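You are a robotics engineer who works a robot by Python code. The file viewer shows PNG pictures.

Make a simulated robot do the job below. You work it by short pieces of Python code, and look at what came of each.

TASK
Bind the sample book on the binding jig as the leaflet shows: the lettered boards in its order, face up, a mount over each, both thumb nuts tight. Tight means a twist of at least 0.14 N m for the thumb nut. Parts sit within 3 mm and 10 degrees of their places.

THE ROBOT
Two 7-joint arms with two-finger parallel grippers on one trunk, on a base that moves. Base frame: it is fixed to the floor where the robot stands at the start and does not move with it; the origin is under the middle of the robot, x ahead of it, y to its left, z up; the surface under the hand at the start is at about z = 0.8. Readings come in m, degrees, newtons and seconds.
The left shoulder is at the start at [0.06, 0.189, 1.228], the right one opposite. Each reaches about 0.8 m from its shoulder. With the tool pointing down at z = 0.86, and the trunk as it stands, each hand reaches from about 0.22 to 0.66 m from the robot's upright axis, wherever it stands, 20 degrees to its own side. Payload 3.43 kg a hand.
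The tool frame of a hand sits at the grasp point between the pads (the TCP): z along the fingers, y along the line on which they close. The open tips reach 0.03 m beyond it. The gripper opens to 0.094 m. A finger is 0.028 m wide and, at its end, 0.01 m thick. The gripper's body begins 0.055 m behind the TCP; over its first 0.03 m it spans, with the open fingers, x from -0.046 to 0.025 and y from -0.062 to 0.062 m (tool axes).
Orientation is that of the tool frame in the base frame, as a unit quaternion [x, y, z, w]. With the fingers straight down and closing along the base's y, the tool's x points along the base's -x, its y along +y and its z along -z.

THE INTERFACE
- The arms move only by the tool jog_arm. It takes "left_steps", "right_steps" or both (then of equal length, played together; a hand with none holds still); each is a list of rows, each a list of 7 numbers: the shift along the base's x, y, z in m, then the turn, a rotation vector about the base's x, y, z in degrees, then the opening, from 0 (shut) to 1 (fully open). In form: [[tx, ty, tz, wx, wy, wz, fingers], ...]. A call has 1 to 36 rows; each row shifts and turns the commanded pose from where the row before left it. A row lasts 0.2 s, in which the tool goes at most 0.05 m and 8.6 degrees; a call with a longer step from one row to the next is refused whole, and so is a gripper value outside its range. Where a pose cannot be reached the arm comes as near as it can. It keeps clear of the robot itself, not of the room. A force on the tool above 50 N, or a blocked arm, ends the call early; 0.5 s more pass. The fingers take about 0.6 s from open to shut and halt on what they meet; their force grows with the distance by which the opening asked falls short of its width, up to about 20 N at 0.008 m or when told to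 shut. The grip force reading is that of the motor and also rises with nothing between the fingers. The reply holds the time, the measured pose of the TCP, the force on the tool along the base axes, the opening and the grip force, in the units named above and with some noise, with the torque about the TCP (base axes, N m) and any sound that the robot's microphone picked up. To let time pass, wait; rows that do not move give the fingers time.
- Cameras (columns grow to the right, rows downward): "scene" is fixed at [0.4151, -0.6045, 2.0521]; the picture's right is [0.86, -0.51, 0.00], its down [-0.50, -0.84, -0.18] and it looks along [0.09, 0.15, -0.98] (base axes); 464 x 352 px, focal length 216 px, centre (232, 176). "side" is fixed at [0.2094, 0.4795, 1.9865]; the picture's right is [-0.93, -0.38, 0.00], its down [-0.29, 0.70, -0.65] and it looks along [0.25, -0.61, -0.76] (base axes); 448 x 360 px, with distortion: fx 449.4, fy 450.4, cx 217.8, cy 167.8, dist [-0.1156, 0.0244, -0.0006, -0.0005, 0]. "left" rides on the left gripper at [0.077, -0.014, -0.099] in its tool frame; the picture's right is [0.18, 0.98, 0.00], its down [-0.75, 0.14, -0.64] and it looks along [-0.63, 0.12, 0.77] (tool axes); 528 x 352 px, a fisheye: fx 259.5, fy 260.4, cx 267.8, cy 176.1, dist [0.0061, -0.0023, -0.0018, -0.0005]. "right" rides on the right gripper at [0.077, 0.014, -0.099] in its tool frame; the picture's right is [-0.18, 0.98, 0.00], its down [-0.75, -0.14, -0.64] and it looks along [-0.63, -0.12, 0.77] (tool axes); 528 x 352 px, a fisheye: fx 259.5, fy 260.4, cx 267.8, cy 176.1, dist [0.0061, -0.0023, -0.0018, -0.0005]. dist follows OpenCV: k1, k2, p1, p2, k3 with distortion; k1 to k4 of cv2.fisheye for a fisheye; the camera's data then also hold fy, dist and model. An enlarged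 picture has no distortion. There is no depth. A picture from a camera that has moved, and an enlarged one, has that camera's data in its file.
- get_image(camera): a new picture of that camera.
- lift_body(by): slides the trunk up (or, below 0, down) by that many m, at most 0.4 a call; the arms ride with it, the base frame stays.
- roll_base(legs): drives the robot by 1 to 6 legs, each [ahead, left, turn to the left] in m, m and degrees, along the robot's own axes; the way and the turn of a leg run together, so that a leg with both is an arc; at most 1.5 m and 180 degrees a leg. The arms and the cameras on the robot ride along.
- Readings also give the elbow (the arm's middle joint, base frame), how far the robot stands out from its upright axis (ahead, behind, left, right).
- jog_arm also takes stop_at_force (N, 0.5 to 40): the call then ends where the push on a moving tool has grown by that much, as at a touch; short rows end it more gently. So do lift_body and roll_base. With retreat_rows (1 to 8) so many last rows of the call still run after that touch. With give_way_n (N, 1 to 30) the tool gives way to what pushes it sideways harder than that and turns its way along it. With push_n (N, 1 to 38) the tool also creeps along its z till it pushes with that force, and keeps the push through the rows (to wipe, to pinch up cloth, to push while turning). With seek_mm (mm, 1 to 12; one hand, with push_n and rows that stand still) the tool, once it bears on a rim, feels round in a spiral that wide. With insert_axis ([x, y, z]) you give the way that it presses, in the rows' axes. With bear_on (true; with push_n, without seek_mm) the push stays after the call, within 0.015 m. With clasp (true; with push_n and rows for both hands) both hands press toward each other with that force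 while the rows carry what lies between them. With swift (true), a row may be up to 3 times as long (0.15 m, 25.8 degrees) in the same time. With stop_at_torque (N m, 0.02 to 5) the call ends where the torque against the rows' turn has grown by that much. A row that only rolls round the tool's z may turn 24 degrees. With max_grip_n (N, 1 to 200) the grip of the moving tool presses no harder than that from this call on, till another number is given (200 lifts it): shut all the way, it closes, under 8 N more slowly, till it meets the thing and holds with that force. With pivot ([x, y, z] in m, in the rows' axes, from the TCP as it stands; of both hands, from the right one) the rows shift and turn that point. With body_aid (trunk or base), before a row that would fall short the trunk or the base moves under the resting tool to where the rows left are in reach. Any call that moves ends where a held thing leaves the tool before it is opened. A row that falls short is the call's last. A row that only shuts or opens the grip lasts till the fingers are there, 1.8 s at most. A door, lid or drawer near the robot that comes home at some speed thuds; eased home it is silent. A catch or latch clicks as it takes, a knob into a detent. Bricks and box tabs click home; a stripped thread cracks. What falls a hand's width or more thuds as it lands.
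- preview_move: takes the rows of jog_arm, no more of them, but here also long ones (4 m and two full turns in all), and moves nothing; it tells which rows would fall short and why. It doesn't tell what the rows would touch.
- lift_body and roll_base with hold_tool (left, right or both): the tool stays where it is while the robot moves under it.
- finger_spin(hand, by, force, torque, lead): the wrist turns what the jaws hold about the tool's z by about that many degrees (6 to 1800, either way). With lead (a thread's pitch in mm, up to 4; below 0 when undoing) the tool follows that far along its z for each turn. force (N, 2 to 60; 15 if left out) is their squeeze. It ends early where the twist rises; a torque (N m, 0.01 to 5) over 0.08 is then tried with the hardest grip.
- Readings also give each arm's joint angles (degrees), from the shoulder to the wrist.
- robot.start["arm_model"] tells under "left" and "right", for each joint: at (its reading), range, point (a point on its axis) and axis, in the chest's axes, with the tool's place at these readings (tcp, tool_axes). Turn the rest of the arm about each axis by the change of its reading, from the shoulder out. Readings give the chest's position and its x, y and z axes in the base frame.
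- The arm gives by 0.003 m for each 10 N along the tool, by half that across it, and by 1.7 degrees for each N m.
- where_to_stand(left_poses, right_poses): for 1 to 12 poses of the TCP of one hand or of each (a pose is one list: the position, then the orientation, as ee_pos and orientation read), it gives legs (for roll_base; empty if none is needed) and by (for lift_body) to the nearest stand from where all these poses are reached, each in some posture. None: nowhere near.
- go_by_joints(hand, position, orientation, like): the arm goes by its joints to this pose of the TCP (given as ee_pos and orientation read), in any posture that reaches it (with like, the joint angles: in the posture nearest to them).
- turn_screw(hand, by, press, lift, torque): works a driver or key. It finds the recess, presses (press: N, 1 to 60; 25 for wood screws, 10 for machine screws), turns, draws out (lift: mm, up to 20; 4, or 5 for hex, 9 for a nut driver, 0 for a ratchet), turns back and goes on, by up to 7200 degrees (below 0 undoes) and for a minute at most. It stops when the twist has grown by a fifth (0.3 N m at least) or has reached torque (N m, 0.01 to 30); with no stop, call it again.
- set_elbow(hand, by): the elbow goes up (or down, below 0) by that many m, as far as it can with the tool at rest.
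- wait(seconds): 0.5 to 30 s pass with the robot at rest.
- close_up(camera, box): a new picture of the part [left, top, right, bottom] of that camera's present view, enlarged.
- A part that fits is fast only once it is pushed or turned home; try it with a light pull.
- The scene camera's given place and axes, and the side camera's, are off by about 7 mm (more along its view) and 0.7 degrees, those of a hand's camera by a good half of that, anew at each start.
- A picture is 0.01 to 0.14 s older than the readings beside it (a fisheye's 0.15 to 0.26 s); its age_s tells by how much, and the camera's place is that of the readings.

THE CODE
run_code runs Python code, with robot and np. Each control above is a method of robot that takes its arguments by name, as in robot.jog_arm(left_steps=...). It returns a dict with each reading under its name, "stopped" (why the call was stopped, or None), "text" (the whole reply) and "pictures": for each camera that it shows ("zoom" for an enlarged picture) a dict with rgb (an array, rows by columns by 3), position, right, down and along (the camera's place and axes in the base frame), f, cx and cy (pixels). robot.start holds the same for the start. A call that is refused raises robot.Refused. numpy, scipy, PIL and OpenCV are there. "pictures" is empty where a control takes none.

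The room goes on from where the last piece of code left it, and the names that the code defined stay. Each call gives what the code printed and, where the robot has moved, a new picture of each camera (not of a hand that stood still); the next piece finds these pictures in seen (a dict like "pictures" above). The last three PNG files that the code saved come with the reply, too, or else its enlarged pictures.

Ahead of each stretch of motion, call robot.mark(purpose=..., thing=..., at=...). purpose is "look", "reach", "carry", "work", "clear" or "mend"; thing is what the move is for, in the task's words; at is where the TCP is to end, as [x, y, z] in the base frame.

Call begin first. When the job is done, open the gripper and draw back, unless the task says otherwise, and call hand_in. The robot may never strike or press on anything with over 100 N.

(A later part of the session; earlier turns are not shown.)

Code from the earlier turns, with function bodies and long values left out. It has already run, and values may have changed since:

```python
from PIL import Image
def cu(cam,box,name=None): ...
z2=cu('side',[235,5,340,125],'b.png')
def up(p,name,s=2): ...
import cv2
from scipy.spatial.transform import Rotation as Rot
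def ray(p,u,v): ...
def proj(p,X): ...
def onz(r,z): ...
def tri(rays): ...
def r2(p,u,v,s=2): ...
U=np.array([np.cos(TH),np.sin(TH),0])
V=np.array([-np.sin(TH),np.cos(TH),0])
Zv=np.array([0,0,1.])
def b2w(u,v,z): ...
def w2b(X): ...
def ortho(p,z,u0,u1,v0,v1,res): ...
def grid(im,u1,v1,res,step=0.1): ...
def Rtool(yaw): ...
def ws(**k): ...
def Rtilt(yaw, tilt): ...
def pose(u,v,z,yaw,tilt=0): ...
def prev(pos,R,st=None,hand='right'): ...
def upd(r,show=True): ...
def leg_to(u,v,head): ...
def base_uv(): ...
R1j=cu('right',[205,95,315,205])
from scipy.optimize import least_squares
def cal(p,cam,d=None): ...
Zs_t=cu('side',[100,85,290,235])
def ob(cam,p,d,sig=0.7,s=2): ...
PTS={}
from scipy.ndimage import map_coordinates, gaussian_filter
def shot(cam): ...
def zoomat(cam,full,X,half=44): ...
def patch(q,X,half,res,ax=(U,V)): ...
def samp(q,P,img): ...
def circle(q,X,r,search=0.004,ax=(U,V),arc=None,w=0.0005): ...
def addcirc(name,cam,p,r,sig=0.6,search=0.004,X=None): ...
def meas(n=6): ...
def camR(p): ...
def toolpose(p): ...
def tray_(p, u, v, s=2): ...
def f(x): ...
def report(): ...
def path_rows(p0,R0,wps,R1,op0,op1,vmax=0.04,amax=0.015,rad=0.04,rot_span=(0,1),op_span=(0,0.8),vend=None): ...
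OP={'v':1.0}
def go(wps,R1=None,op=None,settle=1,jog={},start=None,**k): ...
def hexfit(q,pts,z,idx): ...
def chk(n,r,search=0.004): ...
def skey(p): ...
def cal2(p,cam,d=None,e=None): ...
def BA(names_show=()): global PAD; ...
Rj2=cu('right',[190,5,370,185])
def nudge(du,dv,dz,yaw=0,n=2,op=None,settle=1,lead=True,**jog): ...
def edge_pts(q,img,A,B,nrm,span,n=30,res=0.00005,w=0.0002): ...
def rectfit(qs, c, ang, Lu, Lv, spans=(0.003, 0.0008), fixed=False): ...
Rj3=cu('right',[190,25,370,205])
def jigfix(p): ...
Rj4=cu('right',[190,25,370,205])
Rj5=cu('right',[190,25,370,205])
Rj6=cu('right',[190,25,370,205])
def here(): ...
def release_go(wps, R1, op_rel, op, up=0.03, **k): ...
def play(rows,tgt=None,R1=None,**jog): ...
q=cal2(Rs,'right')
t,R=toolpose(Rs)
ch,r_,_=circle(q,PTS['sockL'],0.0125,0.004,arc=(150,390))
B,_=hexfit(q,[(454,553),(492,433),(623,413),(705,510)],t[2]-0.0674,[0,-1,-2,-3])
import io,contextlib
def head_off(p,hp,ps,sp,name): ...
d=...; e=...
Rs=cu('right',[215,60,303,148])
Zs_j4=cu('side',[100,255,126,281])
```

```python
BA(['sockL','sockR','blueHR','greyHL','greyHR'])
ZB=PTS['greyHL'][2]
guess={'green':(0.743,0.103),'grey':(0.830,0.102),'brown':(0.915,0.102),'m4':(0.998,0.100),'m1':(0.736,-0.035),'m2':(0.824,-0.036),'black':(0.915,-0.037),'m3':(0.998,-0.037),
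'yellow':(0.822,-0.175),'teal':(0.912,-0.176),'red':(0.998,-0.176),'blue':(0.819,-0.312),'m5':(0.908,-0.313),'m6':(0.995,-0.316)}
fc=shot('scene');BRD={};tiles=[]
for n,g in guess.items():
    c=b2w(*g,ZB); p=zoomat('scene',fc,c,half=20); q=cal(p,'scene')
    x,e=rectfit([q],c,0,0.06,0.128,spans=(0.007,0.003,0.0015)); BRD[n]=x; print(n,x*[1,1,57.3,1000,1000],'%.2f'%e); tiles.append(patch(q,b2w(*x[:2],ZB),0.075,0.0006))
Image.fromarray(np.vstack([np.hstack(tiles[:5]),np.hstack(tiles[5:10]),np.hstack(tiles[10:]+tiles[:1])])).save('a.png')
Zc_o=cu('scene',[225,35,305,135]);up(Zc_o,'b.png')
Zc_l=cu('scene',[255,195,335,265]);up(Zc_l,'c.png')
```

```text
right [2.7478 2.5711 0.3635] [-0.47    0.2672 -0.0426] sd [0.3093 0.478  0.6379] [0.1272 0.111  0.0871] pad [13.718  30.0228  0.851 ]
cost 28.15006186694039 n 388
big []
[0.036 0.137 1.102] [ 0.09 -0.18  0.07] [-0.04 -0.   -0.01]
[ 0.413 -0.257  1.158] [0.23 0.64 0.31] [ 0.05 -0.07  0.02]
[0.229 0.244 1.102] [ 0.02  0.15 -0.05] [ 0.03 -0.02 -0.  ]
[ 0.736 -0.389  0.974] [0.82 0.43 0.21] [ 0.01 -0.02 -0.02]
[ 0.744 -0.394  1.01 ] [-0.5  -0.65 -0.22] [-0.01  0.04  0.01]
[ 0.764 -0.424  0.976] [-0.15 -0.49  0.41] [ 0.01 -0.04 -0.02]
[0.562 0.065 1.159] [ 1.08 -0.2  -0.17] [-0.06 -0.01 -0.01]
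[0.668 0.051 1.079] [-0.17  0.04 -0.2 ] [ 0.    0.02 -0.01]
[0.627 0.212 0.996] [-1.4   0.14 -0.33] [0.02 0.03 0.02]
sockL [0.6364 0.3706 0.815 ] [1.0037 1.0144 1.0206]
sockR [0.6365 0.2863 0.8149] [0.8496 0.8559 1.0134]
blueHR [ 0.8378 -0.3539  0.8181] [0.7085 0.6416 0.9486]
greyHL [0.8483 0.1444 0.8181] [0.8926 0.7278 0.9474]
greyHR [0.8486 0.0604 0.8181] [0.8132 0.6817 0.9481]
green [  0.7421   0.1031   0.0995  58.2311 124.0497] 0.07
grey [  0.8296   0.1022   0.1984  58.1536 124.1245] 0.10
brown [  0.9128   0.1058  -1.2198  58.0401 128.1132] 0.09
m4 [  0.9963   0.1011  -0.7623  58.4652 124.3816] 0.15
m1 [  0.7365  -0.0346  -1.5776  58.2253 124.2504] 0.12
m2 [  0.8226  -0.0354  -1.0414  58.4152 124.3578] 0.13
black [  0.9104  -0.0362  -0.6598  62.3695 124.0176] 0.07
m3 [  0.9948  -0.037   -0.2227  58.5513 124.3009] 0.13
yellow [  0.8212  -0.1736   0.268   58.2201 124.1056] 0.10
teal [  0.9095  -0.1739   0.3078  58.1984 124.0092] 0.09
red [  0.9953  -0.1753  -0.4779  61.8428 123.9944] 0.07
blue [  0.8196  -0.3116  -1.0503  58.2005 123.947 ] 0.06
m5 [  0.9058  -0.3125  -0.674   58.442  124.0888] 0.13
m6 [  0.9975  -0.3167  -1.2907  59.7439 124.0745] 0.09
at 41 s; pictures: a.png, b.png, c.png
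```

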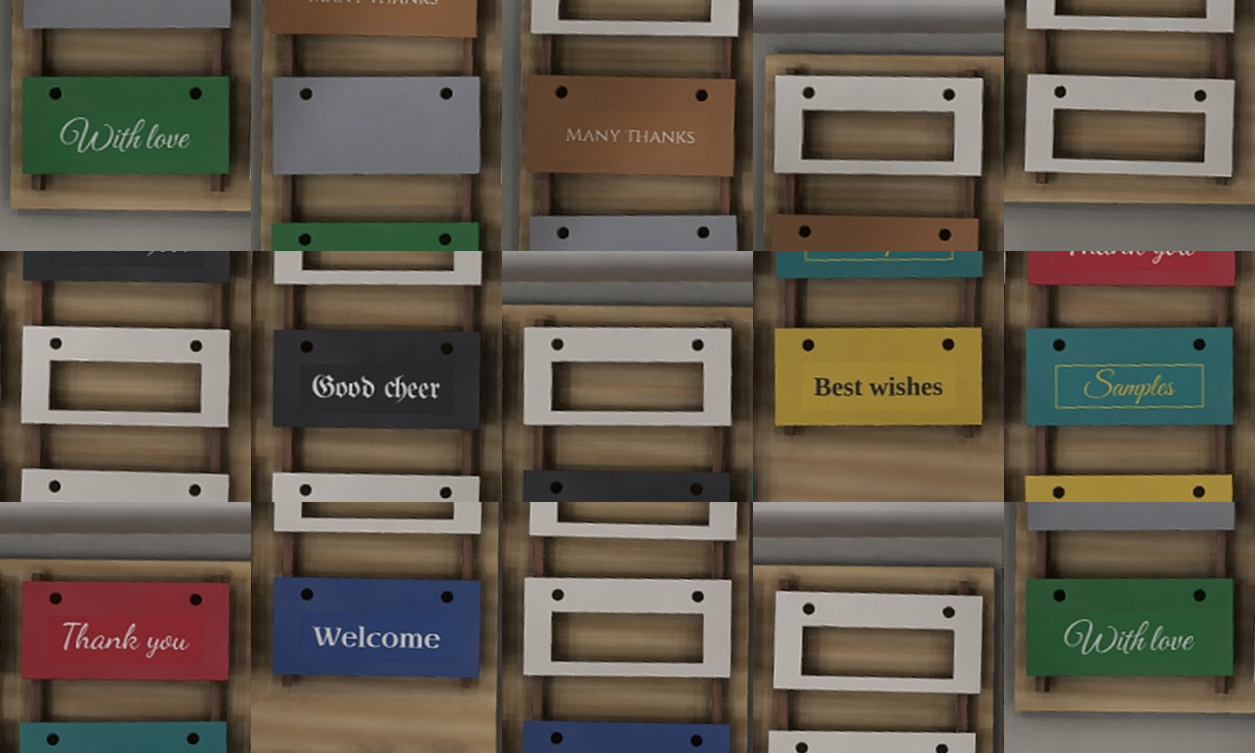

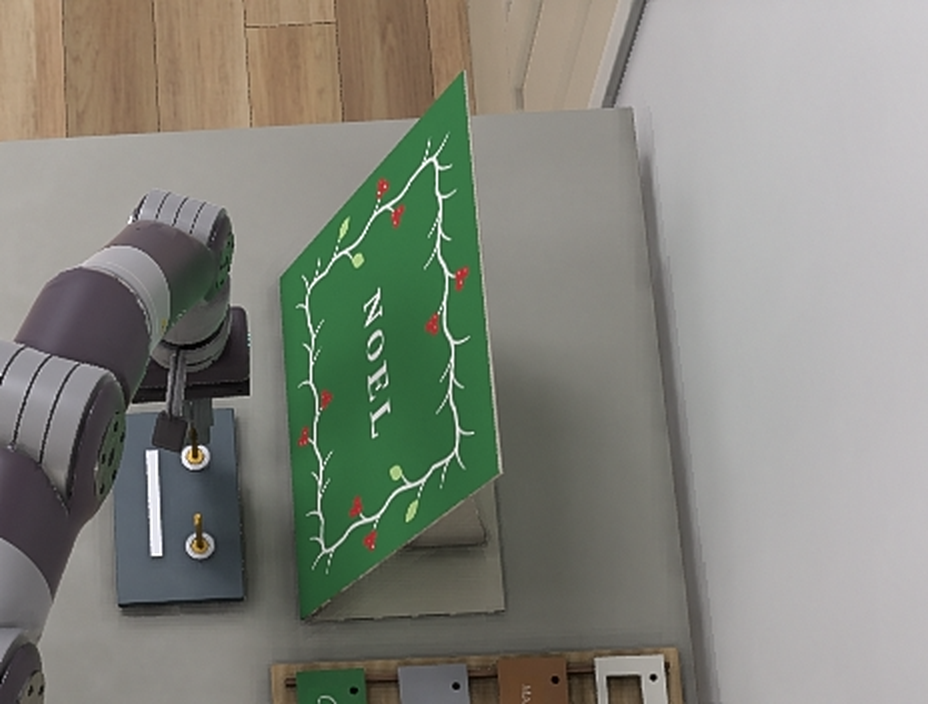

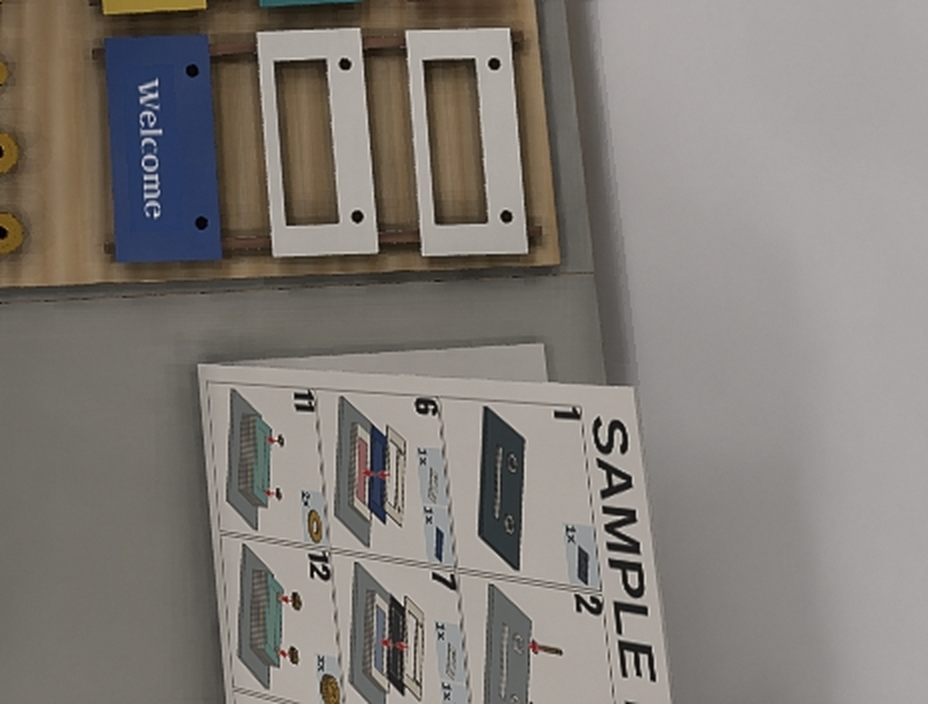

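```python
qo=cal(Zc_o,'scene');ql=cal(Zc_l,'scene');fs=shot('side');qs=cal(fs,'side')
print('sign bottom R',w2b(onz(r2(qo,301,618),0.801)),'bottom L',w2b(onz(r2(qo,280,276),0.801)))
X,e=tri([r2(qo,500,473),r2(cal(Zs_t,'side'),22,329)]);print('sign top R',w2b(X),e)
print('leaflet bottom L',w2b(onz(r2(ql,197,364),0.801)),'foot',w2b(onz(r2(ql,544,344),0.801)))
X,e=tri([r2(ql,635,387),ray(cal(z2,'side'),87,127)]);print('leaflet top L',w2b(X),e)
print('bench back',w2b(onz(r2(ql,594,272),0.80)),w2b(onz(r2(qo,690,640),0.80)),'wall?',w2b(onz(r2(ql,612,200),0.80)))
for n in('greyHL','greyHR','greenHL','greenHR','m4HL','m4HR'):print(n,w2b(PTS[n]))
Zs_w=cu('side',[100,130,160,190]);up(Zs_w,'a.png')
Zs_w2=cu('side',[95,235,150,290]);up(Zs_w2,'b.png')
```

```text
sign bottom R [0.721 0.221 0.801] bottom L [0.7213 0.5526 0.801 ]
sign top R [0.8557 0.2181 1.0368] [np.float64(0.00021279228700826807), np.float64(0.00021279228700844894)]
leaflet bottom L [ 0.8317 -0.4307  0.801 ] foot [ 1.0247 -0.4295  0.801 ]
leaflet top L [ 0.9818 -0.4293  1.065 ] [np.float64(0.0001072050937799362), np.float64(0.00010720509377967921)]
bench back [ 1.0571 -0.392   0.8   ] [1.0562 0.1825 0.8   ] wall? [ 1.0717 -0.3531  0.8   ]
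greyHL [0.8483 0.1444 0.8181]
greyHR [0.8486 0.0604 0.8181]
greenHL [0.7611 0.1451 0.8181]
greenHR [0.7614 0.0611 0.8181]
m4HL [1.0156 0.1429 0.8181]
m4HR [1.0142 0.0588 0.8181]
at 41 s; pictures: a.png, b.png
```

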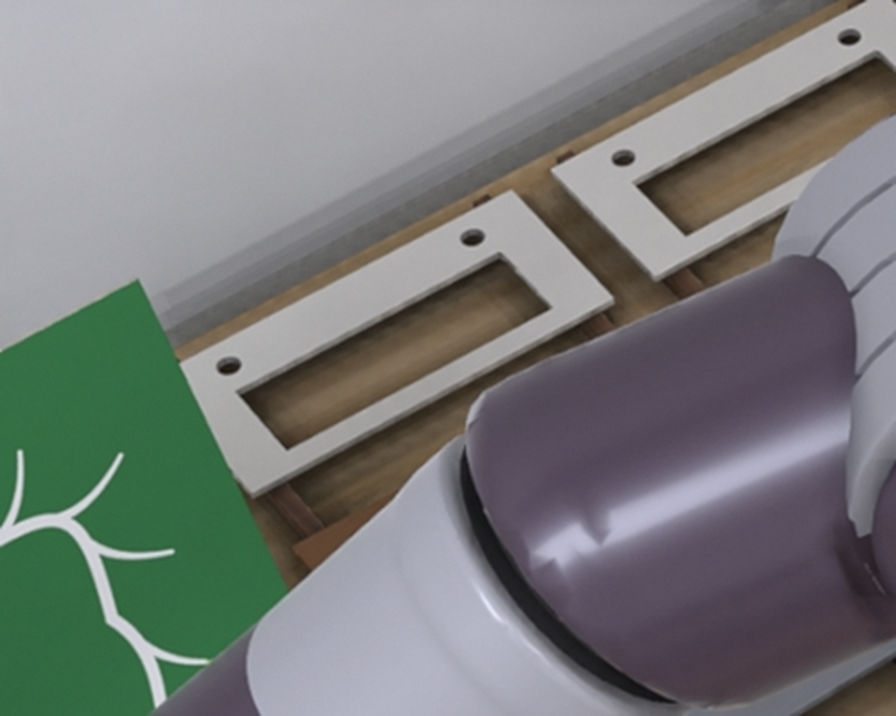

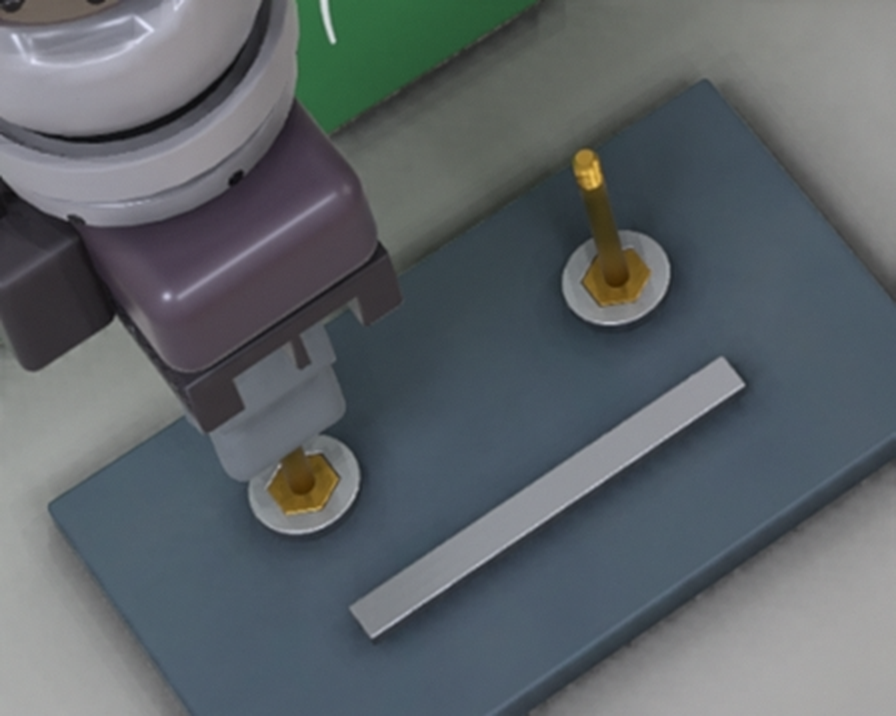

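```python
BW,BL,HA,HB,HR=0.058,0.124,0.019,0.042,0.0036
def Rb(ang): return np.stack([np.cos(ang)*U+np.sin(ang)*V,-np.sin(ang)*U+np.cos(ang)*V,Zv],1)
def board_model():
    P=[];N=[];K=[]
    for s in(1,-1):
        for b in np.r_[np.linspace(-0.059,-0.02,14),np.linspace(0.03,0.059,14)]: P.append([s*BW/2,b,0]);N.append([s,0,0]);K.append(0 if s>0 else 1)
    for a in np.linspace(-0.026,0.026,14): P.append([a,BL/2,0]);N.append([0,1,0]);K.append(2)
    for j,s in enumerate((1,-1)):
        for th in np.radians(np.arange(0,360,12)): P.append([HA+HR*np.cos(th),s*HB+HR*np.sin(th),0]);N.append([np.cos(th),np.sin(th),0]);K.append(3+j)
    return np.array(P),np.array(N),np.array(K)
MP_,MN_,MK_=board_model()
def bres(L,K):
    return np.select([K==0,K==1,K==2,K==3,K==4],[L[:,0]-BW/2,-L[:,0]-BW/2,L[:,1]-BL/2,np.hypot(L[:,0]-HA,L[:,1]-HB)-HR,np.hypot(L[:,0]-HA,L[:,1]+HB)-HR])
def fit_board(qs,c,R,tilt_sd=0.1,spans=(0.0015,0.0008,0.0005),search=0.005):
    imgs=[gaussian_filter(q['rgb'].astype(float),(0.8,0.8,0)) for q in qs]; R0=R.copy()
    def inside(q,img,P):
        m=proj(q,P);return (m[:,0]>6)&(m[:,1]>6)&(m[:,0]<img.shape[1]-7)&(m[:,1]<img.shape[0]-7)
    if search:  # coarse: shift in the plane and height
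        best=(-1,None)
        g=np.arange(-search,search+1e-6,0.0006)
        for dz in np.arange(-0.003,0.0031,0.001):
            sh=g[:,None,None]*R[:,0]+g[None,:,None]*R[:,1]+dz*R[:,2]; sc=0
            for q,img in zip(qs,imgs):
                P=c+MP_@R.T;ok=inside(q,img,P);Q=P[ok]+sh[:,:,None];N=(MN_@R.T)[ok]*0.0005
                sc=sc+np.sqrt(np.minimum(np.linalg.norm(samp(q,Q+N,img)-samp(q,Q-N,img),axis=-1),60)).sum(-1)
            i,j=np.unravel_index(sc.argmax(),sc.shape)
            if sc[i,j]>best[0]: best=(sc[i,j],sh[i,j])
        c=c+best[1]
    for span in spans:
        O=[];D=[];K=[];W=[]
        for q,img in zip(qs,imgs):
            P=c+MP_@R.T;ok=inside(q,img,P);P=P[ok];N=(MN_@R.T)[ok];ss=np.arange(-span,span+1e-9,0.00004)
            Q=P[:,None]+ss[None,:,None]*N[:,None]
            e=gaussian_filter(np.linalg.norm(samp(q,Q+N[:,None]*0.00015,img)-samp(q,Q-N[:,None]*0.00015,img),axis=-1),(0,2))
            k=e.argmax(1);E=P+ss[k][:,None]*N
            O.append(np.tile(q['position'],(len(E),1)));D.append(E-q['position']);K.append(MK_[ok]);W.append(np.minimum(e.max(1)/20,1)*((k>0)&(k<len(ss)-1)))
        O,D,K,W=map(np.concatenate,(O,D,K,W))
        def f(x):
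            Rn=Rot.from_rotvec(x[3:]).as_matrix()@R;cn=c+x[:3]
            X=O+D*(((cn-O)@Rn[:,2])/(D@Rn[:,2]))[:,None]
            return np.r_[W*bres((X-cn)@Rn,K)*1000,0.1*np.degrees((R0.T@Rn[:,2])[:2])/tilt_sd]
        s=least_squares(f,np.zeros(6),loss='cauchy',f_scale=0.1,x_scale=[1e-3]*3+[0.01]*3);c=c+s.x[:3];R=Rot.from_rotvec(s.x[3:]).as_matrix()@R
    e=np.abs(s.fun[:-2]);good=[(int(((K==k)&(W>0.3)&(e<0.15)).sum()),int((K==k).sum())) for k in range(5)]
    return c,R,good
def board_pics(c,R):
    full=shot('right');return [zoomat('right',full,c+R@[0.003,s*0.040,0],half=h) for s,h in((-1,72),(1,52))]
def draw_board(qs,c,R,name):
    ims=[]
    for q in qs:
        im=np.ascontiguousarray(q['rgb']).copy()
        for u,v in proj(q,c+MP_@R.T): cv2.circle(im,(int(round(u*16)),int(round(v*16))),12,(255,0,255),-1,cv2.LINE_AA,4)
        ims.append(im)
    Image.fromarray(np.hstack(ims)).save(name)
def descr(c,R): return 'uvz %s ang %.2f slope u %.2f v %.2f'%(w2b(c),np.degrees(np.arctan2(R[:,0]@V,R[:,0]@U)),np.degrees(R[2,0]),np.degrees(R[2,1]))
BRD['brown'][1]=0.1037;BRD['black'][0]=0.9125;BRD['red'][0]=0.9971;BRD['m6'][0]=0.9968
OPB=0.074/0.094
t,R=here()
robot.mark(purpose='clear',thing='second binding post',at=list(map(float,t)))
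r=play([[0]*6+[0.3]])
x=BRD['grey'];tgt=b2w(x[0],x[1],0.857)
robot.mark(purpose='reach',thing='grey back board',at=list(map(float,tgt)))
r=go([np.r_[t[:2],0.93],b2w(0.665,0.13,0.93),np.r_[tgt[:2],0.91],tgt],Rtool(-90+np.degrees(x[2])),op=OPB,rad=[0.025,0.07,0.04],op_span=(0.1,0.7))
ps=board_pics(b2w(x[0],x[1],ZB),Rb(x[2]));qs=[cal2(p,'right') for p in ps]
c,Rbd,good=fit_board(qs,b2w(x[0],x[1],ZB),Rb(x[2]));print(descr(c,Rbd),good);draw_board(qs,c,Rbd,'a.png')
```

```text
t 41.9 stop None uvz [0.6371 0.3736 0.8818] F [0.6, 0.4, -0.2] T [0.0, 0.01, 0.01] open 0.0278 gf 0.1 q [21.4, 65.9, 7.8, 54.1, -0.3, 51.9, -22.0] chest 1.1518
tool uvz [0.6374 0.3728 0.8824] yaw -89.08 lean u 0.27 v 0.10
t 45.1 stop None uvz [0.8299 0.1027 0.8567] F [0.4, 0.9, -0.2] T [0.01, -0.01, -0.03] open 0.0741 gf 0.0 q [58.9, 49.6, 21.6, 76.4, -0.5, 32.7, -58.6] chest 1.1502
tool uvz [0.8284 0.1022 0.8568] yaw -89.69 lean u -0.21 v -0.35
err mm [-1.1135 -0.0153 -0.2122] rot [-0.2043  0.3504  0.1146] rows 15
uvz [0.8297 0.1023 0.8159] ang 0.38 slope u 0.11 v 0.13 [(28, 28), (28, 28), (12, 14), (25, 30), (26, 30)]
at 45 s; pictures: scene, right, side, a.png
```

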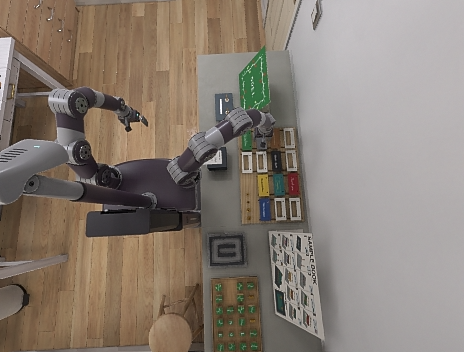

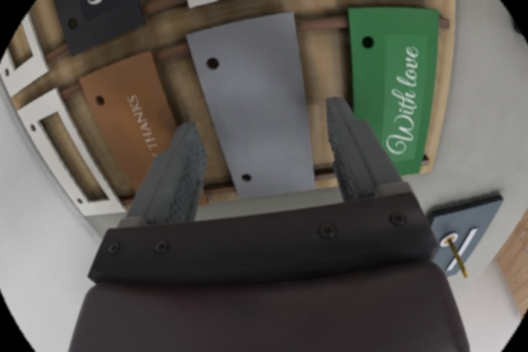

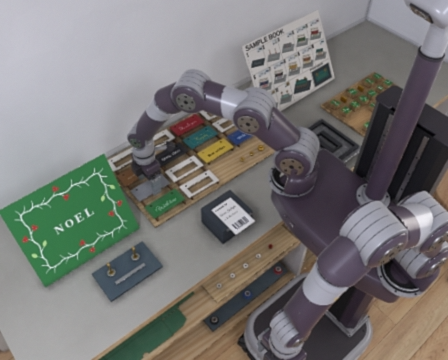

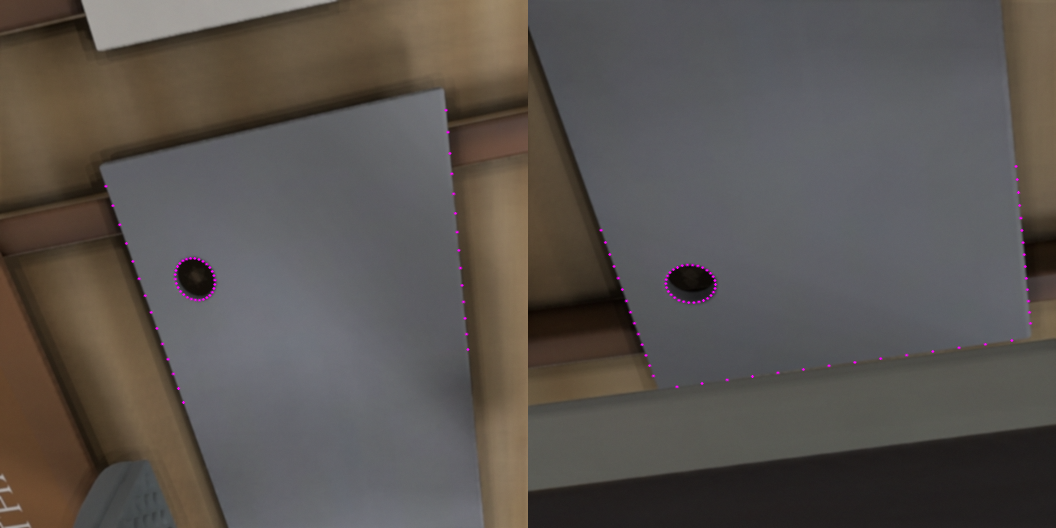

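```python
def grip_rows(d,yaw=0.0,op0=None):
    op0=OP['v'] if op0 is None else op0
    lat=np.r_[d[:2],0];dz=np.r_[0,0,d[2]]
    return [list(map(float,np.r_[lat*0.8+dz*0.3,0,0,yaw,op0])),list(map(float,np.r_[lat*0.2+dz*0.45,0,0,0,op0])),list(map(float,np.r_[dz*0.25,0,0,0,op0])),[0]*6+[op0-0.06],[0]*6+[0.45],[0]*6+[0.45]]
def angle_of(R,col=0): return np.degrees(np.arctan2(R[:,col]@V,R[:,col]@U))
def inhand(c,Rbd,name='a.png',tilt_sd=0.3,search=0.003):
    ps=board_pics(c,Rbd);qs=[cal2(p,'right') for p in ps]
    c,Rbd,good=fit_board(qs,c,Rbd,tilt_sd=tilt_sd,search=search);draw_board(qs,c,Rbd,name)
    t,R=here();ci=R.T@(c-t);Ri=R.T@Rbd
    print('board',descr(c,Rbd),good,'\n in tool',ci*1000,'rel yaw %.2f'%(angle_of(Rbd)-angle_of(R)-90),'n',np.degrees(Ri[:2,2]))
    return c,Rbd,ci,Ri
t,R=here();d=c+Zv*0.0245-t;print(w2b(d)*1000)
robot.mark(purpose='reach',thing='grey back board',at=list(map(float,t+d)))
r=play(grip_rows(d,angle_of(Rbd)-90-angle_of(R)))
t,R=here();c,Rbd,ci,Ri=inhand(t+R@[0,0,0.0245],Rbd)
Zs_g=cu('side',[130,170,180,210]);up(Zs_g,'b.png')
```

```text
[  1.2675   0.0561 -16.3614]
t 47.1 stop None uvz [0.8309 0.1033 0.8405] F [0.2, -0.2, 1.2] T [0.0, 0.02, -0.03] open 0.0571 gf 20.1 q [58.8, 52.2, 21.7, 74.6, -0.6, 31.9, -58.0] chest 1.1502
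tool uvz [0.8305 0.1018 0.8398] yaw -90.25 lean u -0.20 v -0.52
board uvz [0.8304 0.1009 0.8178] ang 0.15 slope u 0.52 v -0.00 [(28, 28), (25, 28), (4, 14), (26, 30), (26, 30)] 
 in tool [ 0.6875 -0.0437 22.0163] rel yaw 0.40 n [0.5203 0.7241]
at 47 s; pictures: scene, right, side, a.png, b.png
```

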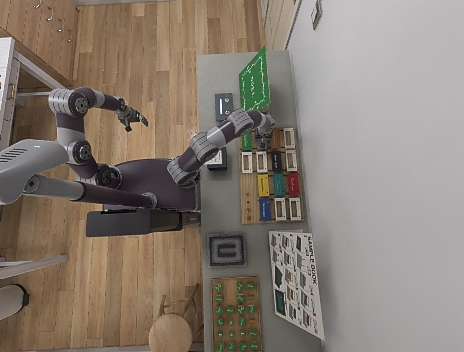

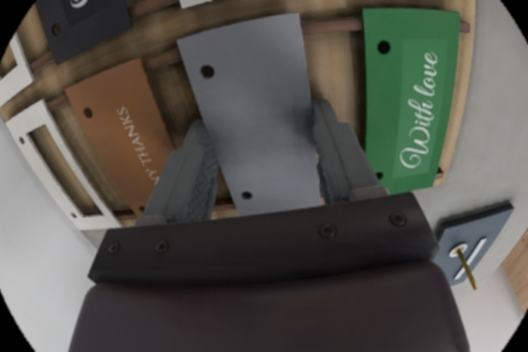

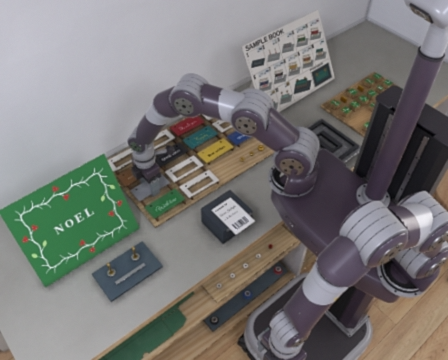

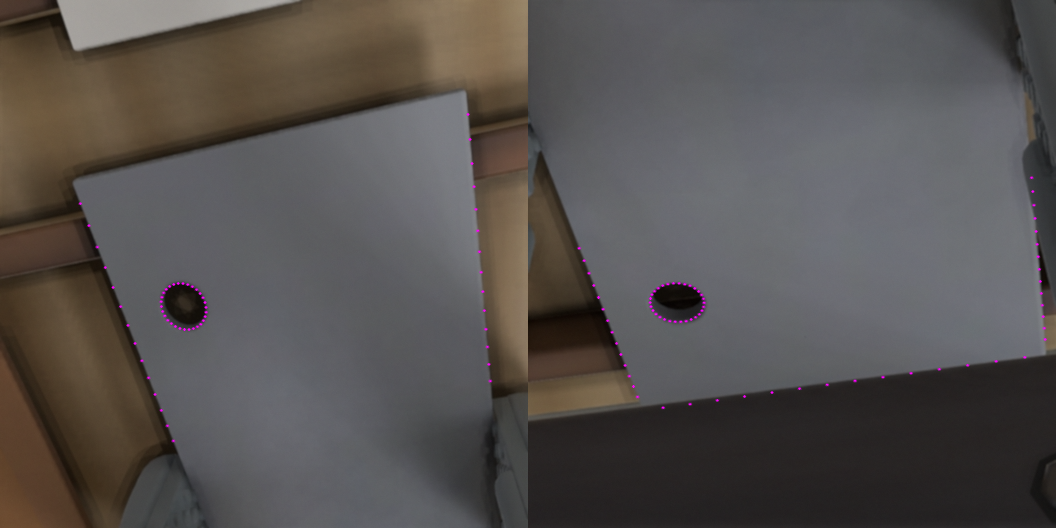

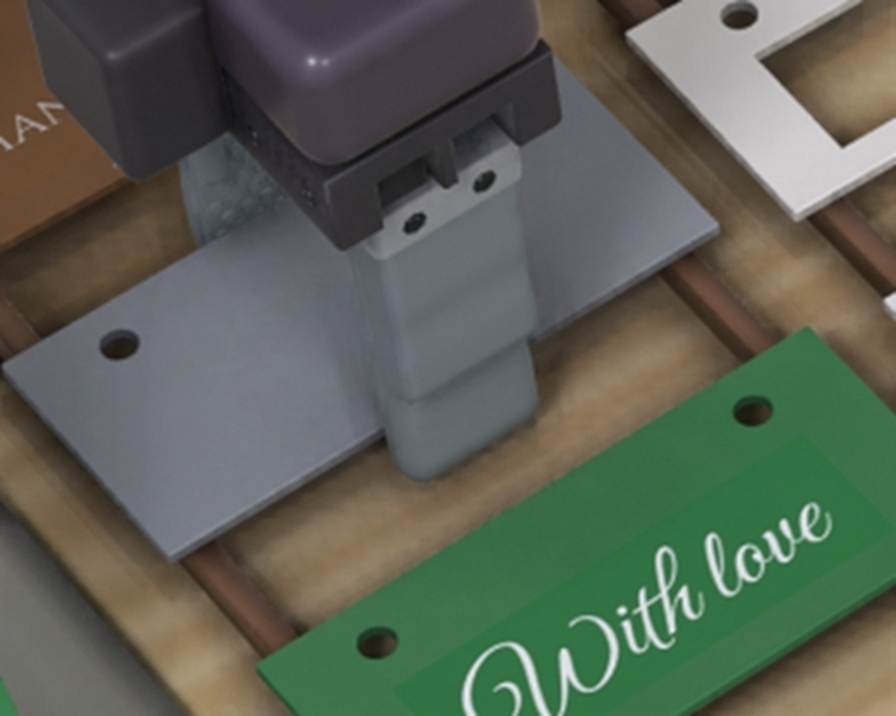

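```python
x=BRD['green'];cg=b2w(x[0],x[1],ZB);pg=board_pics(cg,Rb(x[2]));qg=[cal2(p,'right') for p in pg]
cg,Rg_,good=fit_board(qg,cg,Rb(x[2]));print('green',descr(cg,Rg_),good);draw_board(qg,cg,Rg_,'a.png')
for nm,qq,cc,RR in(('hover',qs,b2w(0.8297,0.1023,0.8159),Rb(0.0066)),('green',qg,cg,Rg_)):
    hs=[circle(q,cc+RR@[HA,s*HB,0],HR,0.001) for q,s in zip(qq,(-1,1))];print(nm,[(w2b(h[0]),round(h[1]*1000,2)) for h in hs],np.linalg.norm(hs[0][0]-hs[1][0]))
Zs_p=cu('side',[98,238,146,286]);up(Zs_p,'b.png');Zc_p=cu('scene',[213,93,239,119]);up(Zc_p,'c.png')
```

```text
green uvz [0.7421 0.1019 0.8169] ang 0.14 slope u 0.29 v 0.24 [(14, 28), (27, 30), (14, 14), (10, 30), (27, 30)]
hover [(array([0.8488, 0.0603, 0.8159]), np.float64(3.46)), (array([0.8484, 0.1446, 0.8159]), np.float64(3.65))] 0.08431977331949196
green [(array([0.7611, 0.06  , 0.8168]), np.float64(3.67)), (array([0.761 , 0.1442, 0.8172]), np.float64(3.78))] 0.08419084082330366
at 47 s; pictures: a.png, b.png, c.png
```

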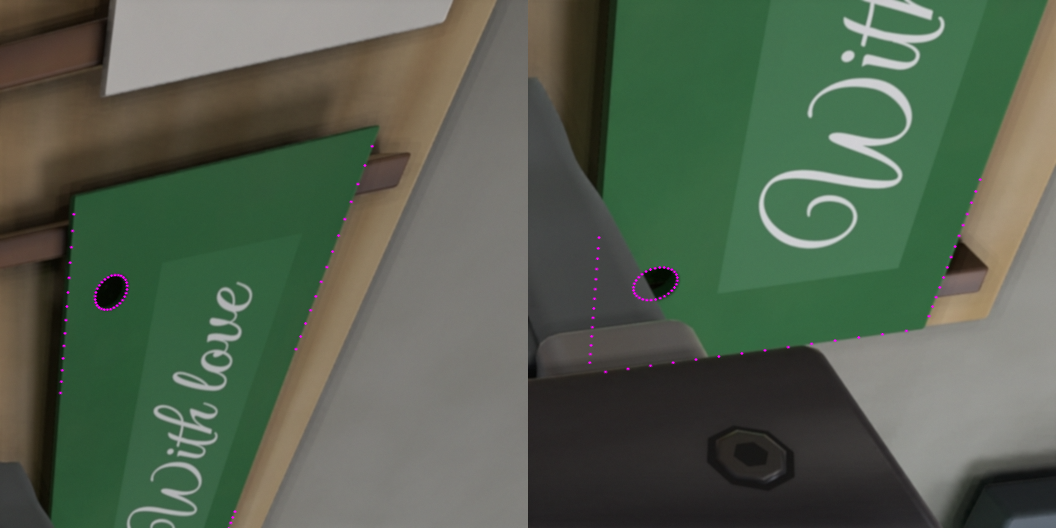

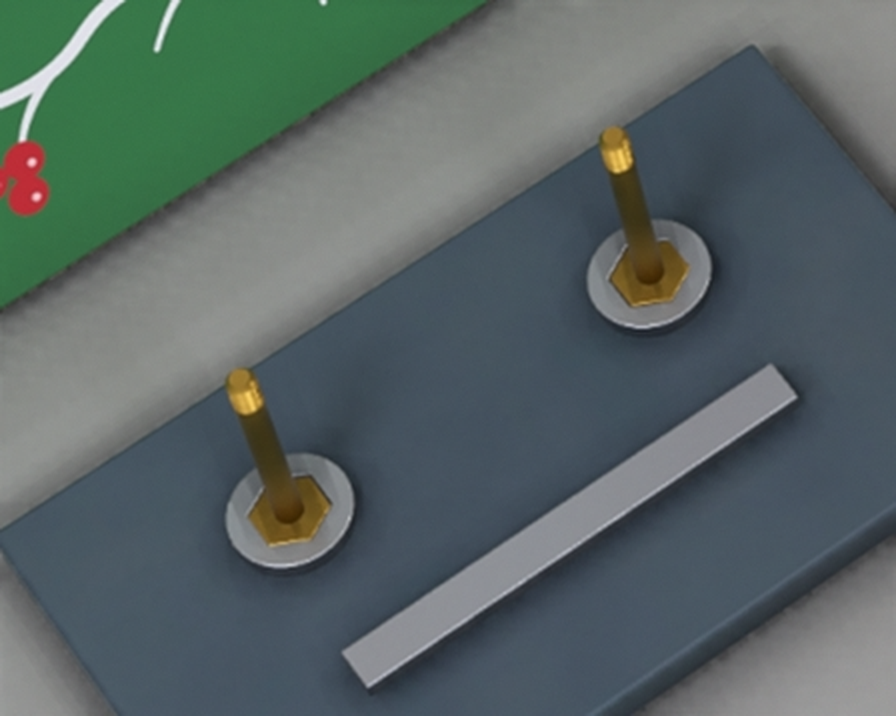

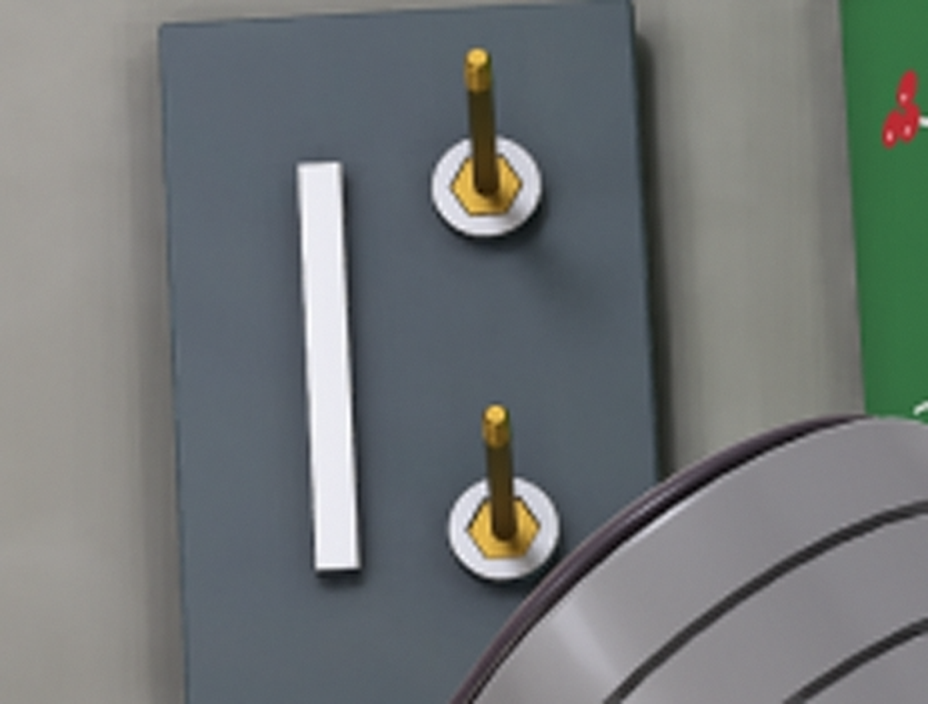

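```python
qs_=cal(Zs_p,'side');qc_=cal(Zc_p,'scene');TIP={}
for n,a,b in(('sockL',(240,378),(478,55)),('sockR',(613,136),(496,412))):
    o1=PTS[n]-circle(qs_,PTS[n],0.0125,0.002,w=0.0008)[0];o2=PTS[n]-circle(qc_,PTS[n],0.0125,0.002,w=0.0008)[0]
    ra=r2(qs_,*a);rb=r2(qc_,*b);X,e=tri([(ra[0]+o1,ra[1]),(rb[0]+o2,rb[1])]);TIP[n]=X;print(n,w2b(X),w2b(X-PTS[n])*1000,e)
ZT=(TIP['sockL'][2]+TIP['sockR'][2])/2
ZJ=PTS['jigNR'][2]
JIGX,e=rectfit([cal2(R1j,'right')],(PTS['jigNR']+PTS['jigFL'])/2,0,0.11,0.18,spans=(0.002,0.0008));print('jig',JIGX*[1,1,57.3,1000,1000],e)
def jig_edges(qs,spans=(0.004,0.001,0.0006)):
    # three sides of the jig plate near its right end -> apparent far, near, right edge
    x=JIGX.copy();imgs=[gaussian_filter(q['rgb'].astype(float),(0.8,0.8,0)) for q in qs]
    a=Rb(JIGX[2]);C=b2w(*JIGX[:2],ZJ);y=np.array([x[3]/2,x[3]/2,x[4]/2,0.0])
    for span in spans:
        E=[]
        for q,img in zip(qs,imgs):
            for k,(n_,t_,l0,l1) in enumerate(((a[:,0],a[:,1],-0.084,-0.06),(-a[:,0],a[:,1],-0.084,-0.02),(-a[:,1],a[:,0],-0.049,0.049))):
                P,w=edge_pts(q,img,C+n_*y[k]+t_*l0,C+n_*y[k]+t_*l1,n_,span,n=24);E.append((k,(P-C)@a,np.minimum(w/20,1)))
        def f(y): return np.concatenate([w*((L[:,0]+y[3]*(L[:,1]+0.06),-(L[:,0]+y[3]*(L[:,1]+0.06)),-(L[:,1]-y[3]*L[:,0]))[k]-y[k])*1000 for k,L,w in E])
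        s=least_squares(f,y,loss='cauchy',f_scale=0.15,x_scale=[1e-3]*3+[0.01]);y=s.x
    return y,[int((np.abs(s.fun[i0:i0+len(L)])<0.15).sum()) for i0,(k,L,w) in zip(np.cumsum([0]+[len(e_[1]) for e_ in E]),E)]
for p in(Rj2,Rj3,Rj4,Rj5,Rj6):
    if p is not Rj2: pass
    y,g=jig_edges([cal2(p,'right')]);print(y*[1000,1000,1000,57.3],g)
HOLE_MID=(TIP['sockL']+TIP['sockR'])/2; dv_=TIP['sockL']-TIP['sockR']; ANGP=np.arctan2(-dv_@U,dv_@V); print('mid',w2b(HOLE_MID),'ang',np.degrees(ANGP),'len',np.linalg.norm(dv_))
def place_pose(ci,Ri,ztop):
    Rbd=Rb(ANGP);c=np.r_[HOLE_MID[:2],ztop]-Rbd[:,0]*HA;R=Rbd@Ri.T
    return c-R@ci,R
tgt,Rg=place_pose(ci,Ri,ZT+0.011);print(w2b(tgt),angle_of(Rg),np.degrees(w2b(Rg[:,2])))
t,R=here()
robot.mark(purpose='carry',thing='grey back board',at=list(map(float,tgt)))
r=go([np.r_[t[:2],0.915],b2w(0.66,0.13,0.925),np.r_[tgt[:2],0.925],tgt],Rg,rad=[0.04,0.07,0.02],rot_span=(0.15,0.85))
t,R=here();c,Rbd,ci,Ri=inhand(t+R@ci,R@Ri,search=0.001)
Rjb=cu('right',[170,0,370,70]);up(Rjb,'b.png');print(jig_edges([cal2(Rjb,'right')]))
Rh=zoomat('right',shot('right'),c+Rbd@[HA,-HB,0]);up(Rh,'c.png')
```

```text
sockL [0.6364 0.371  0.8683] [-0.0357  0.3557 53.3399] [np.float64(0.00028494798217112435), np.float64(0.0002849479821714287)]
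sockR [0.6365 0.2862 0.8682] [ 0.0283 -0.082  53.2883] [np.float64(0.00017906092522842974), np.float64(0.0001790609252282123)]
jig [  0.6174   0.3288   0.0807 110.0751 179.2977] 0.05953114582168328
[56.2678 54.9039 91.645   0.0221] [24, 24, 24]
[56.406  54.6617 91.8178  0.1958] [21, 24, 23]
[56.3728 54.7554 91.9355  0.0891] [24, 24, 24]
[56.2183 54.6868 91.8196  0.1046] [23, 24, 24]
[56.2364 54.6885 91.8664  0.0933] [22, 24, 24]
mid [0.6365 0.3286 0.8683] ang 0.10108172434777518 len 0.08476620794931464
[0.6177 0.3294 0.9013] -90.29481318844124 [ -0.7268  -0.5166 -57.2888]
t 50.3 stop None uvz [0.6212 0.3286 0.9042] F [0.4, -0.3, -0.2] T [0.02, 0.02, 0.01] open 0.0571 gf 20.0 q [21.8, 51.2, 16.1, 68.3, 0.4, 44.8, -21.6] chest 1.1513
tool uvz [0.6208 0.3283 0.9034] yaw -90.27 lean u -0.38 v -0.39
err mm [ 3.127  -1.1429  2.1062] rot [-0.0525 -0.3591  0.0319] rows 15
board uvz [0.6207 0.3275 0.8812] ang 0.11 slope u 0.65 v 0.26 [(26, 28), (21, 28), (3, 14), (19, 30), (25, 30)] 
 in tool [ 0.587   0.0111 22.1821] rel yaw 0.37 n [0.6561 1.0298]
(array([0.0539, 0.0539, 0.0895, 0.0009]), [24, 24, 19])
at 50 s; pictures: scene, right, side, a.png, b.png, c.png
```

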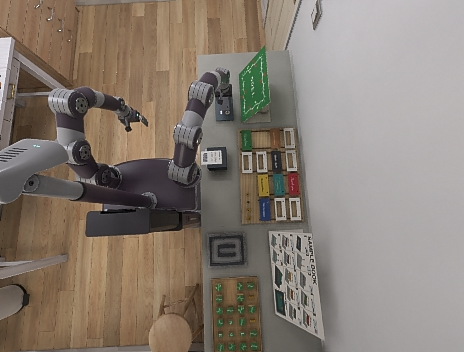

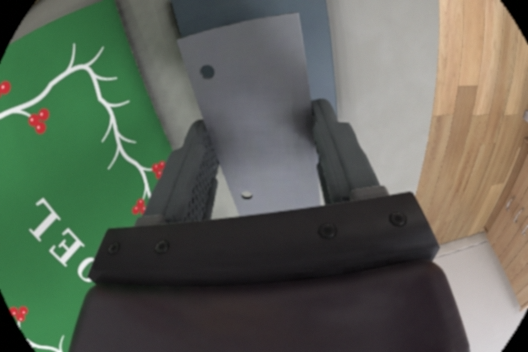

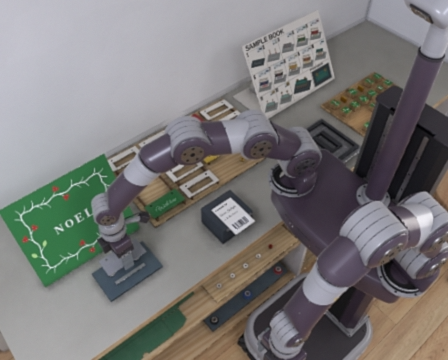

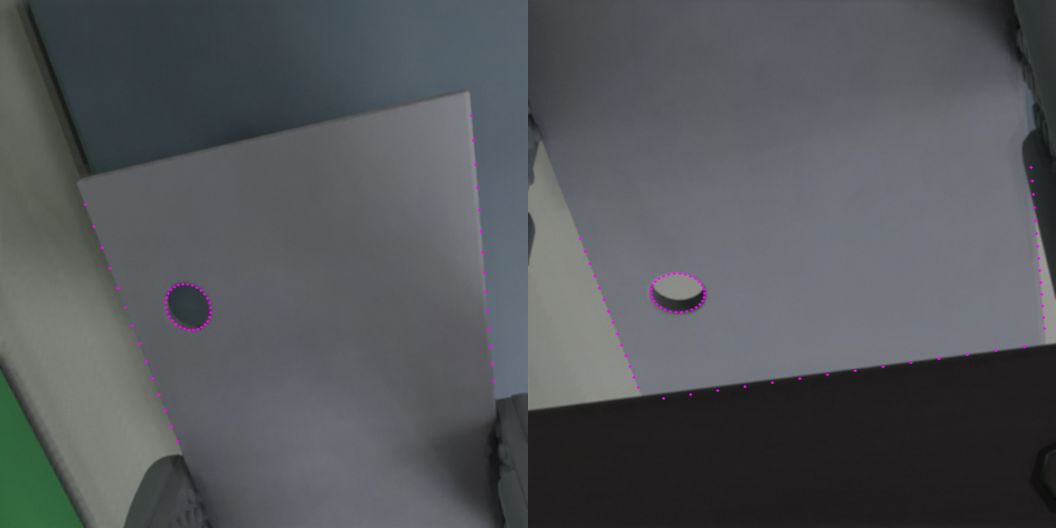

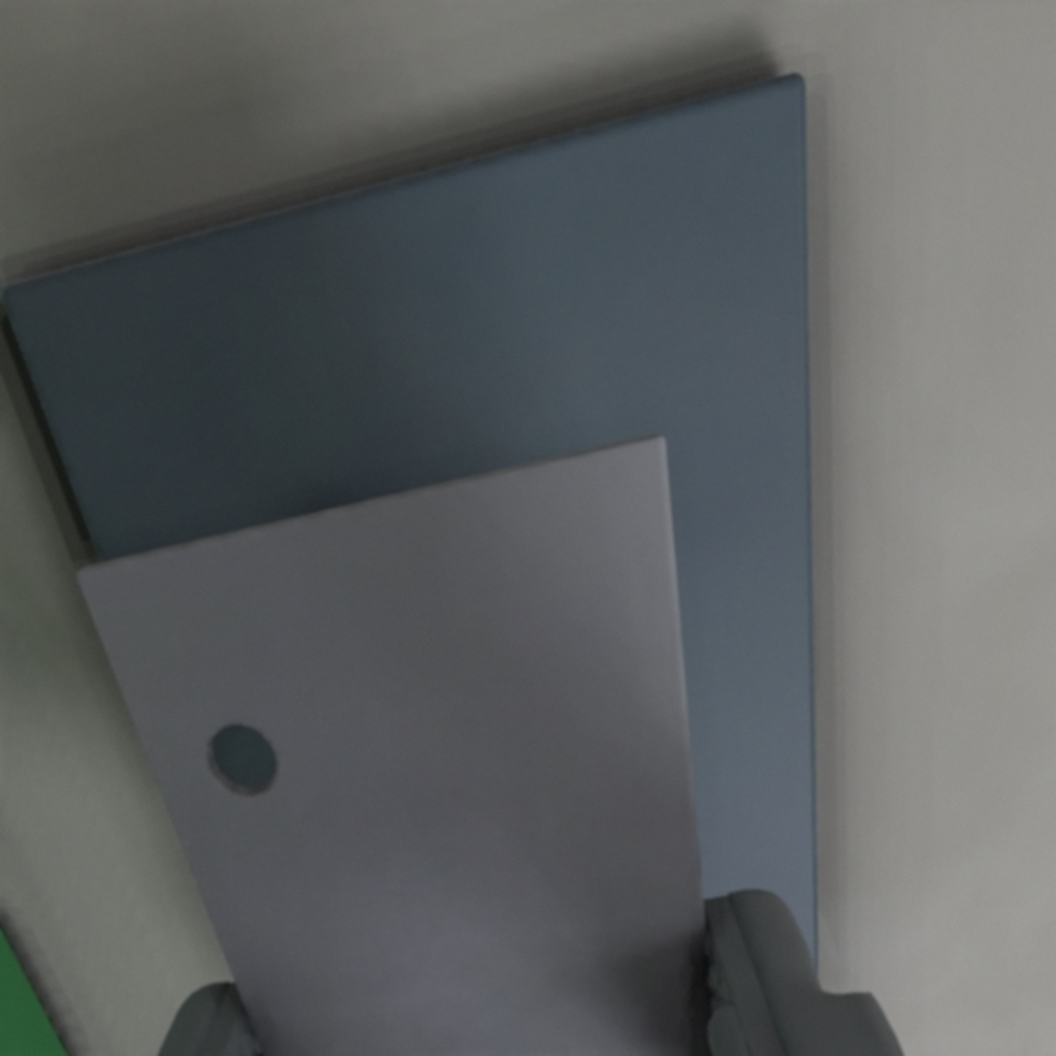

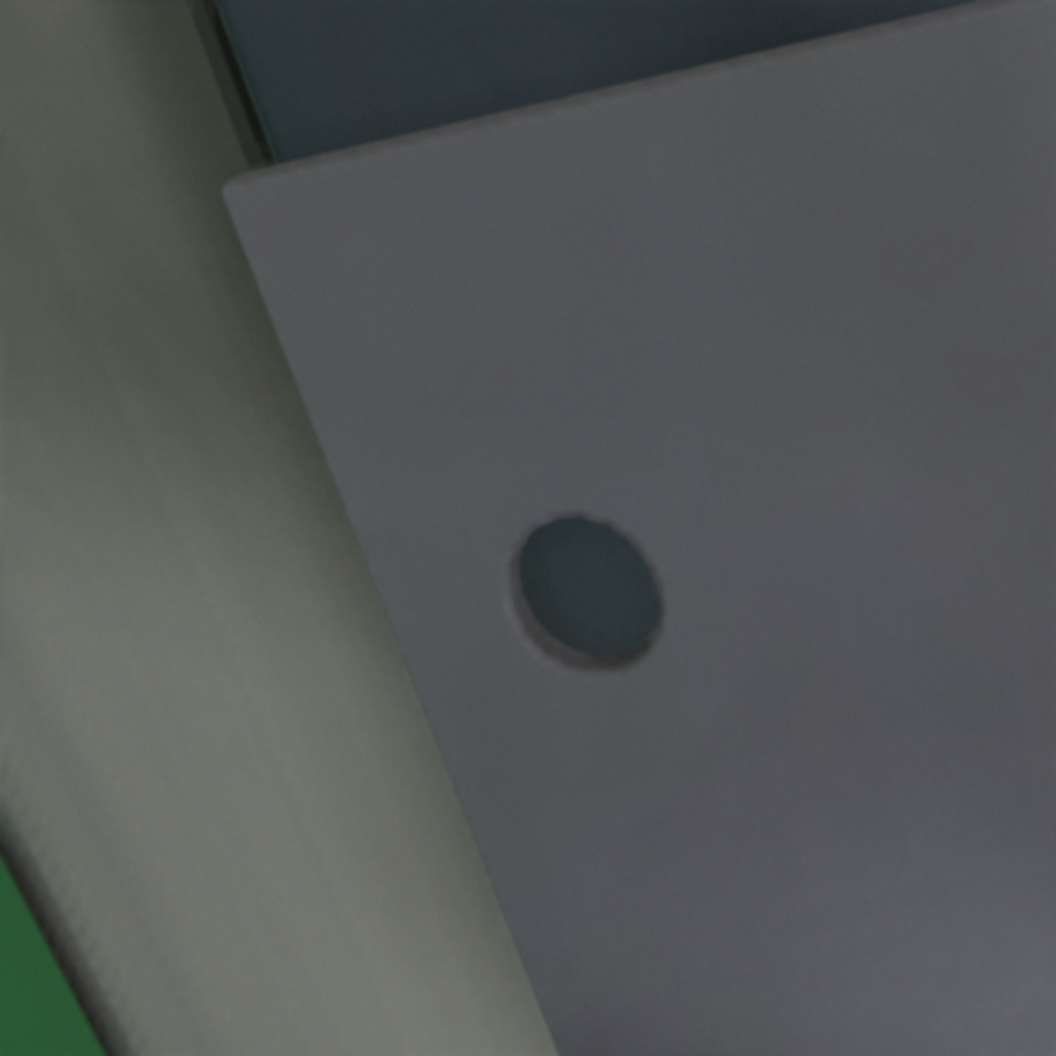

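```python
def chroma(q):
    g=gaussian_filter(q['rgb'].astype(float),(1.0,1.0,0));ch=(g[...,2]-g[...,0])/(g.sum(-1)+10)*600
    return np.stack([ch,0*ch,0*ch],-1)
def jig_edges(qs,spans=(0.005,0.0015,0.001)):
    x=JIGX.copy();imgs=[chroma(q) for q in qs]
    a=Rb(JIGX[2]);C=b2w(*JIGX[:2],ZJ);y=np.array([0.055,0.055,0.090,0.0])
    for span in spans:
        E=[]
        for q,img in zip(qs,imgs):
            for k,(n_,t_,l0,l1) in enumerate(((a[:,0],a[:,1],-0.084,-0.06),(-a[:,0],a[:,1],-0.084,-0.02),(-a[:,1],a[:,0],-0.049,0.049))):
                P,w=edge_pts(q,img,C+n_*y[k]+t_*l0,C+n_*y[k]+t_*l1,n_,span,n=24,w=0.0004);E.append((k,(P-C)@a,np.minimum(w/15,1)))
        def f(y): return np.concatenate([w*((L[:,0]+y[3]*(L[:,1]+0.06),-(L[:,0]+y[3]*(L[:,1]+0.06)),-(L[:,1]-y[3]*L[:,0]))[k]-y[k])*1000 for k,L,w in E])
        s=least_squares(f,y,loss='cauchy',f_scale=0.15,x_scale=[1e-3]*3+[0.01]);y=s.x
    return y,[int((np.abs(s.fun[i0:i0+len(L)])<0.2).sum()) for i0,(k,L,w) in zip(np.cumsum([0]+[len(e_[1]) for e_ in E]),E)]
for p in(R1j,Rj2,Rj3,Rj4,Rj5,Rj6,Rjb):
    y,g=jig_edges([cal2(p,'right')]);print(y*[1000,1000,1000,57.3],g)
Zs_b=cu('side',[90,228,154,280]);qsb=cal(Zs_b,'side');up(Zs_b,'b.png')
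cs_,Rs_,good=fit_board([qsb],c,Rbd,tilt_sd=0.05,spans=(0.002,0.001),search=0.003);print(descr(cs_,Rs_),good);draw_board([qsb],cs_,Rs_,'a.png')
print('side at same z',w2b(onz((qsb['position'],cs_-qsb['position']),c[2])))
```

```text
[54.8533 54.9791 90.7479  0.0906] [24, 24, 24]
[54.9392 54.8916 90.6964  0.046 ] [24, 24, 24]
[55.1664 54.6702 90.7367  0.1817] [24, 24, 24]
[55.1069 54.7655 90.8251  0.0918] [24, 24, 24]
[54.9692 54.7001 90.724   0.0942] [24, 24, 24]
[54.9735 54.7152 90.7488  0.0864] [24, 24, 24]
[54.0249 53.8171 90.1502  0.1784] [22, 24, 24]
uvz [0.6185 0.329  0.8852] ang -0.45 slope u 0.64 v 0.25 [(6, 28), (11, 28), (10, 14), (13, 30), (3, 30)]
side at same z [0.6209 0.3283 0.8812]
at 50 s; pictures: b.png, a.png
```

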